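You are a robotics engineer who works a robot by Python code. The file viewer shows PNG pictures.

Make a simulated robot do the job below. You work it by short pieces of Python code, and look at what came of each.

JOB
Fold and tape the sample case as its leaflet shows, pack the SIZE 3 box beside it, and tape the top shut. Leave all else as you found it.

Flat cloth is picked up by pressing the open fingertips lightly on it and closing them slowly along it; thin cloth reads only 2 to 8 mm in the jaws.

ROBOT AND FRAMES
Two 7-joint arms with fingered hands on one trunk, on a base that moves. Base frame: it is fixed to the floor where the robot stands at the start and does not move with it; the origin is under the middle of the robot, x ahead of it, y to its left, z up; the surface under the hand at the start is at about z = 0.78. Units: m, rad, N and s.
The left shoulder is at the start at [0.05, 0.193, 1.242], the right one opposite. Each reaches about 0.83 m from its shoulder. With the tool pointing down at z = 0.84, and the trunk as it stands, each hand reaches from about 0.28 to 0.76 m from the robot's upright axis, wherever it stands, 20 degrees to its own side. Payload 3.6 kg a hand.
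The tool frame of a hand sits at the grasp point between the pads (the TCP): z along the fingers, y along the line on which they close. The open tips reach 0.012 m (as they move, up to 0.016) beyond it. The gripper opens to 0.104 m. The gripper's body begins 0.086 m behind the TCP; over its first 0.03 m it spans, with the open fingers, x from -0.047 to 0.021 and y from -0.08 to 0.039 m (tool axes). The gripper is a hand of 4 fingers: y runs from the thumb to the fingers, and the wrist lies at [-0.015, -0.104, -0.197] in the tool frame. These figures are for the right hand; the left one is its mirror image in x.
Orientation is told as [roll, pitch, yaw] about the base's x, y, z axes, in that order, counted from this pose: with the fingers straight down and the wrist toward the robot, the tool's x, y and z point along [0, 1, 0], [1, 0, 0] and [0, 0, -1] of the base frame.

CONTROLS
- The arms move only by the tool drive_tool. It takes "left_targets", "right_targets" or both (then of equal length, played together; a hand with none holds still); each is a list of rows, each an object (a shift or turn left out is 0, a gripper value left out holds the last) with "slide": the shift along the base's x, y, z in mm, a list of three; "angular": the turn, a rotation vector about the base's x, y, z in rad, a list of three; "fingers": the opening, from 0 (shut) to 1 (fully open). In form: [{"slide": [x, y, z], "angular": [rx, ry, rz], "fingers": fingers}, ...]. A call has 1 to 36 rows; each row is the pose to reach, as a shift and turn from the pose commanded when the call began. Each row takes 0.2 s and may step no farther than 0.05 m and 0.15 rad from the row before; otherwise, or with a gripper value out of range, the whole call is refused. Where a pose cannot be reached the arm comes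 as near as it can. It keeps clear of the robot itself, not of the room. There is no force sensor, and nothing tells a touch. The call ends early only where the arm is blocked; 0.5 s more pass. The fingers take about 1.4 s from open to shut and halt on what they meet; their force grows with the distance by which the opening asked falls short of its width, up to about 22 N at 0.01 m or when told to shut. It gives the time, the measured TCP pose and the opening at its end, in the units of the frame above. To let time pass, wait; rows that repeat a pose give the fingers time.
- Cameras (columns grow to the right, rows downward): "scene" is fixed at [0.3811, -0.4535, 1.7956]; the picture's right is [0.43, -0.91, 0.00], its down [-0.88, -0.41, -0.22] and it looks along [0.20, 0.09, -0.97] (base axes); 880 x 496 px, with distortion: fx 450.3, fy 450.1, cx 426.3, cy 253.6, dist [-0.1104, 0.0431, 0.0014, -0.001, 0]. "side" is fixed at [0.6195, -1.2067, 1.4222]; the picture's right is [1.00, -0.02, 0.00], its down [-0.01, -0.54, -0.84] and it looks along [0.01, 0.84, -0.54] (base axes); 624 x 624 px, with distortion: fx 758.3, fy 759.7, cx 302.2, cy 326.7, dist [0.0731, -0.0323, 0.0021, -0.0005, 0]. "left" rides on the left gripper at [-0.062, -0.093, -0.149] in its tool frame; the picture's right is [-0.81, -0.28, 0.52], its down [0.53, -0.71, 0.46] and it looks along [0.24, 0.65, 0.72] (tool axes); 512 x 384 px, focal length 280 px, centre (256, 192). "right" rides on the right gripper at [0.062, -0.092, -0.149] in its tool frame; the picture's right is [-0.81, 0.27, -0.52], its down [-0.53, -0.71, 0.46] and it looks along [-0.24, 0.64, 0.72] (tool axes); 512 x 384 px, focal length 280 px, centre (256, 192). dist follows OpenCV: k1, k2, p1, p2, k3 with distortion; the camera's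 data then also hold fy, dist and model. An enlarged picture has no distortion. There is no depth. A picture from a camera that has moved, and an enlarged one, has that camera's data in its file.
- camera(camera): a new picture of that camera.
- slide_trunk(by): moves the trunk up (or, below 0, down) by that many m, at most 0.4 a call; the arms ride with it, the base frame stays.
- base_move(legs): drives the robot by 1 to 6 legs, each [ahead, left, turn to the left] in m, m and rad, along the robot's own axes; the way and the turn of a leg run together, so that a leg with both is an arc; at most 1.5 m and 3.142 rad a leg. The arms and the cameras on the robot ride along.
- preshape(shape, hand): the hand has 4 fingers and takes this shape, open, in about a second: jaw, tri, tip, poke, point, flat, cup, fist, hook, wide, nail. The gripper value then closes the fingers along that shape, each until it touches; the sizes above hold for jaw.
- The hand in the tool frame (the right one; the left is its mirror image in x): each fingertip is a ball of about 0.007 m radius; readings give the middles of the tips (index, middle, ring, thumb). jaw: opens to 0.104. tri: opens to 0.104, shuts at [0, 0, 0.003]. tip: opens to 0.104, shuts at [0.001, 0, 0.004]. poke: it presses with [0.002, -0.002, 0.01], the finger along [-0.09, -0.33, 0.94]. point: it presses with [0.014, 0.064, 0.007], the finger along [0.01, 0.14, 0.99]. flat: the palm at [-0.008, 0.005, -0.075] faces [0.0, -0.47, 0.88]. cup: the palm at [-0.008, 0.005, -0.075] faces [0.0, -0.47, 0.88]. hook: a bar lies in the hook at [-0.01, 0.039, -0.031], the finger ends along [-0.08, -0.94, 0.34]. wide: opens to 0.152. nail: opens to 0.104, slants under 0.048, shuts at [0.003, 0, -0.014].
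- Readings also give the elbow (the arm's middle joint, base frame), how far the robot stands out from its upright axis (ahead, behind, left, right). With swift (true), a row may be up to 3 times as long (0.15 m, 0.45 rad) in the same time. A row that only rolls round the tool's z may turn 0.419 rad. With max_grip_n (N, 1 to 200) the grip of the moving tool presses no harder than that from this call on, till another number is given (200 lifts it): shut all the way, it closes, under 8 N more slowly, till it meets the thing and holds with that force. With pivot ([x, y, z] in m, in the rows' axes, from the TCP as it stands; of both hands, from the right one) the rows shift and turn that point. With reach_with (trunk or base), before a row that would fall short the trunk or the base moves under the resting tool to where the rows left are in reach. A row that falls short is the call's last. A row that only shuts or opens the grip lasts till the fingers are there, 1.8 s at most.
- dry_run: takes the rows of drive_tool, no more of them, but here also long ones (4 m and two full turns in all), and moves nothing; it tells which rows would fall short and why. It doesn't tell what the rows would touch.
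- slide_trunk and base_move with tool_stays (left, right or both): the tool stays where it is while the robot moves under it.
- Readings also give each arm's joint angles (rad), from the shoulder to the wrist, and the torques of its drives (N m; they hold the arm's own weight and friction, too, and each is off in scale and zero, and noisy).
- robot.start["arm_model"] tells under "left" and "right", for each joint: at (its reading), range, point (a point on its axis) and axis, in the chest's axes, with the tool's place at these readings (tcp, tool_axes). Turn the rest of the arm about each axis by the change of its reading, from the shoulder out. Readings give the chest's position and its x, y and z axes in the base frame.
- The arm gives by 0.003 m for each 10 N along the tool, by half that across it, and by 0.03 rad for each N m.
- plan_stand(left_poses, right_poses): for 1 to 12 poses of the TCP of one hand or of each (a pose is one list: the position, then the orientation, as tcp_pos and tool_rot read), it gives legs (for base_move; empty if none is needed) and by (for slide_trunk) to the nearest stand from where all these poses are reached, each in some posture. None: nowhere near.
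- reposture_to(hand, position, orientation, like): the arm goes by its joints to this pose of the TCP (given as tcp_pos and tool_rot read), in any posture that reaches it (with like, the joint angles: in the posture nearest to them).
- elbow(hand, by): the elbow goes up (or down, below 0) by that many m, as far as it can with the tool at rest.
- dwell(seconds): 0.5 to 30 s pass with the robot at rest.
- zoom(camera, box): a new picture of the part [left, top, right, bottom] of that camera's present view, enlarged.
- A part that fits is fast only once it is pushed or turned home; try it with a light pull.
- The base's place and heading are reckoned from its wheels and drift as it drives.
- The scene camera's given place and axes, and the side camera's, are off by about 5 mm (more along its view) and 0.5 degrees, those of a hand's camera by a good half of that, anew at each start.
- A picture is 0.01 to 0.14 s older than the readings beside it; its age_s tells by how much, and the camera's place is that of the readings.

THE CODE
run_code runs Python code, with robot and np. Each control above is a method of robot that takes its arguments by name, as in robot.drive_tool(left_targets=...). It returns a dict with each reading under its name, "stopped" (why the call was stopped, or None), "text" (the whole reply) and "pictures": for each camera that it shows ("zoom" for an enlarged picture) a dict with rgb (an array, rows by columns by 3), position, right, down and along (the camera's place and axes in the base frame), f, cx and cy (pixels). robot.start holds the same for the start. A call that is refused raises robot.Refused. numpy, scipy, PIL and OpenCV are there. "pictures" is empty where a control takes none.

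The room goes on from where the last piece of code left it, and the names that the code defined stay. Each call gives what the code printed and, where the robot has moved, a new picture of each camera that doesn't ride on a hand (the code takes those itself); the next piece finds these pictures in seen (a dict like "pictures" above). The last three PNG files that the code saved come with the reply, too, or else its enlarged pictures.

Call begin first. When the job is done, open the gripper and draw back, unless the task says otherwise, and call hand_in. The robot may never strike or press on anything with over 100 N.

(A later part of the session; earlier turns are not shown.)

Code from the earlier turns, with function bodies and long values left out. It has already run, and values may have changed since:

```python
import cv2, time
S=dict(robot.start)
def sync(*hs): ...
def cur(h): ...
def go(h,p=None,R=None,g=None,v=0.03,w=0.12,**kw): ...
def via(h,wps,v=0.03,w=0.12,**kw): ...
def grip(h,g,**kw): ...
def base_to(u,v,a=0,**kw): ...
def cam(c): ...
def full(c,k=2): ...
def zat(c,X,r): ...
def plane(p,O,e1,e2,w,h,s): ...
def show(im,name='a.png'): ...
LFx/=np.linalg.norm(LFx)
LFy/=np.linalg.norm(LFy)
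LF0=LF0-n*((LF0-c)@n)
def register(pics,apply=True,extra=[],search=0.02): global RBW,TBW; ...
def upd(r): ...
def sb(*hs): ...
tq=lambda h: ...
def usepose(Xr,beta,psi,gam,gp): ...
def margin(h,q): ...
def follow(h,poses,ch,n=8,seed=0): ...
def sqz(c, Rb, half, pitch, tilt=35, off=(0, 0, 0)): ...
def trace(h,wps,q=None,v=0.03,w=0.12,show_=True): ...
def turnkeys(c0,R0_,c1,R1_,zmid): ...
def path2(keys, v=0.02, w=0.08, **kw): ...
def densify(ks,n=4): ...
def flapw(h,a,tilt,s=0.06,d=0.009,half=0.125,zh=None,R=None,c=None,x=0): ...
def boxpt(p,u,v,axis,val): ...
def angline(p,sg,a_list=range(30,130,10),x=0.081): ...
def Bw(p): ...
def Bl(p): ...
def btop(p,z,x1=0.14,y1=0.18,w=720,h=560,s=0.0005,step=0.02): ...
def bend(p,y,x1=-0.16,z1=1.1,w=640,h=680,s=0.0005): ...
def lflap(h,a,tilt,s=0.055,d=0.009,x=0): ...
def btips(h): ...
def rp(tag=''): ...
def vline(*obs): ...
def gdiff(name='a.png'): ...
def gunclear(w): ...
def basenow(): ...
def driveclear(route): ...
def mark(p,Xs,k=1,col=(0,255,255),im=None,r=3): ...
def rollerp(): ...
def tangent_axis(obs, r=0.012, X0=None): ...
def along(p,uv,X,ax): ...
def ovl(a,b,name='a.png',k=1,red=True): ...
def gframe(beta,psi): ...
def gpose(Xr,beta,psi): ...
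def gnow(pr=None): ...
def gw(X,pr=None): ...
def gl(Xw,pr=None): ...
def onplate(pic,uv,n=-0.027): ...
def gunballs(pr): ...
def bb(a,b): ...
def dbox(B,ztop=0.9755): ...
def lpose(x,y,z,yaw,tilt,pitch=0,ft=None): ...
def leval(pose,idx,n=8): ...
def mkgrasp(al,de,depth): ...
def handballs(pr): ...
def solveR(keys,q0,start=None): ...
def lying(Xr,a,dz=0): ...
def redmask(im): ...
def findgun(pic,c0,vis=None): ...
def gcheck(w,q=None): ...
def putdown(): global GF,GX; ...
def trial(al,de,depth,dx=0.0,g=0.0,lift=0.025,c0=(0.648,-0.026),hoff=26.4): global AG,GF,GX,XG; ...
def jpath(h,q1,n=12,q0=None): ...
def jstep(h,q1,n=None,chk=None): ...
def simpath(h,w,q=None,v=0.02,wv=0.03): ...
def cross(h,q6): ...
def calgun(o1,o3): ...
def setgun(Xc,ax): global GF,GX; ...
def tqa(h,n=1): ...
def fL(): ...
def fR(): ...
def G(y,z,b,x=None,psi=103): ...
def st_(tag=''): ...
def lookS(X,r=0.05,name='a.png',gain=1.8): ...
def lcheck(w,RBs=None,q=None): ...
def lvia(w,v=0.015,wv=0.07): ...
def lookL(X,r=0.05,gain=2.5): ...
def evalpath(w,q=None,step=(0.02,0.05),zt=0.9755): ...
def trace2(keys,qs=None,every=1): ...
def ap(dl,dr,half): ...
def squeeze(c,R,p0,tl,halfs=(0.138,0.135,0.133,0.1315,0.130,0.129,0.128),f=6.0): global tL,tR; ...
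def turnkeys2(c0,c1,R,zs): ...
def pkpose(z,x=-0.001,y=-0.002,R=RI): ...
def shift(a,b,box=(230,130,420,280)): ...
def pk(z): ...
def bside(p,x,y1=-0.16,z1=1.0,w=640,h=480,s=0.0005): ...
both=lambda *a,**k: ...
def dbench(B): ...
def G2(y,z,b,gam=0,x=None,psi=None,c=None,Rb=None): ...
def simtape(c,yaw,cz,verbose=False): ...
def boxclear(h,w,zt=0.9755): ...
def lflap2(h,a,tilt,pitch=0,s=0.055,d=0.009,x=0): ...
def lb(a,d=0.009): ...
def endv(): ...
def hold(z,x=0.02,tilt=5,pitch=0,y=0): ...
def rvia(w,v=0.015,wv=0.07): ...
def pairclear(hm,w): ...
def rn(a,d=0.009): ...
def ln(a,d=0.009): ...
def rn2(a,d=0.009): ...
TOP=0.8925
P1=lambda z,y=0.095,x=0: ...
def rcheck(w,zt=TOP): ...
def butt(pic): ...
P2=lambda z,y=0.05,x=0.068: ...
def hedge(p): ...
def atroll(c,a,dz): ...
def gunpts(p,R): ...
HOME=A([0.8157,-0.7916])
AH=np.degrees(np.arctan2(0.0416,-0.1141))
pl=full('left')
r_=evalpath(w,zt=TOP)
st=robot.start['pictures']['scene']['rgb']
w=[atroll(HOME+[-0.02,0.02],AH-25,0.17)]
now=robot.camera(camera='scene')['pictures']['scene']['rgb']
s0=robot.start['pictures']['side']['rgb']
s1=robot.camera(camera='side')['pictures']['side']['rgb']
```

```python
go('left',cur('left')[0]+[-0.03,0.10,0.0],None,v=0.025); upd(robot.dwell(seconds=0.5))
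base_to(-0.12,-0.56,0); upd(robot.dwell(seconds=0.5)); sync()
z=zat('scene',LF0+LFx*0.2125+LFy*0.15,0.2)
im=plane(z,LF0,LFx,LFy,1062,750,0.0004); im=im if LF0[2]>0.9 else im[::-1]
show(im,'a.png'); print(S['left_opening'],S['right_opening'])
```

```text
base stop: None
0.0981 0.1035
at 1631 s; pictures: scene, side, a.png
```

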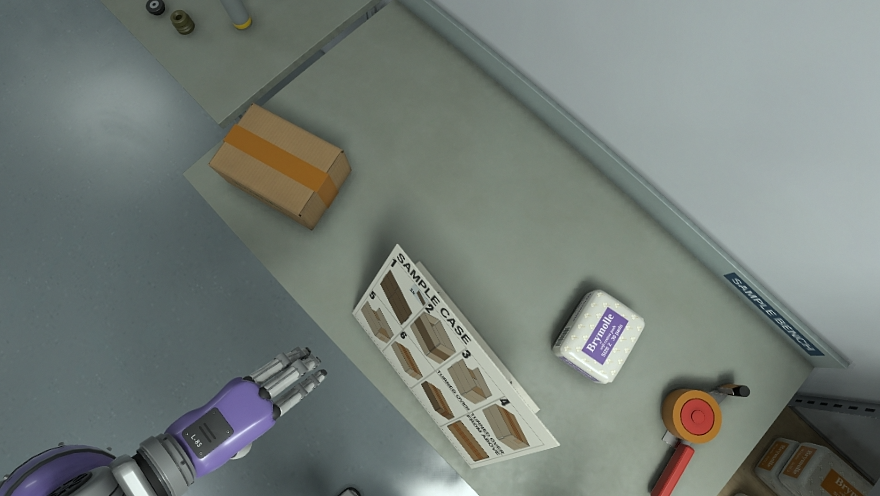

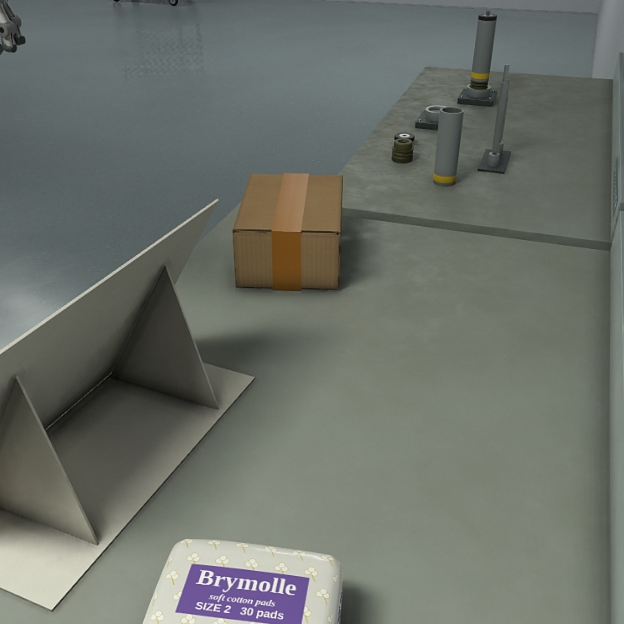

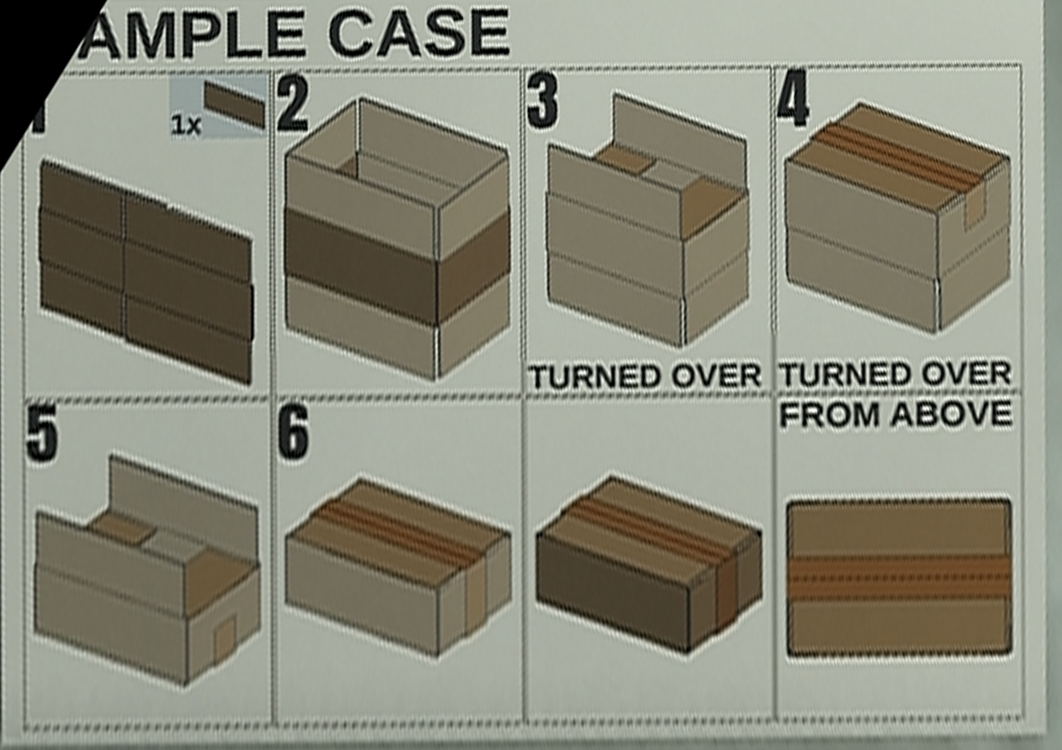

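Request:
hand_in()

```text
Handed in.
```

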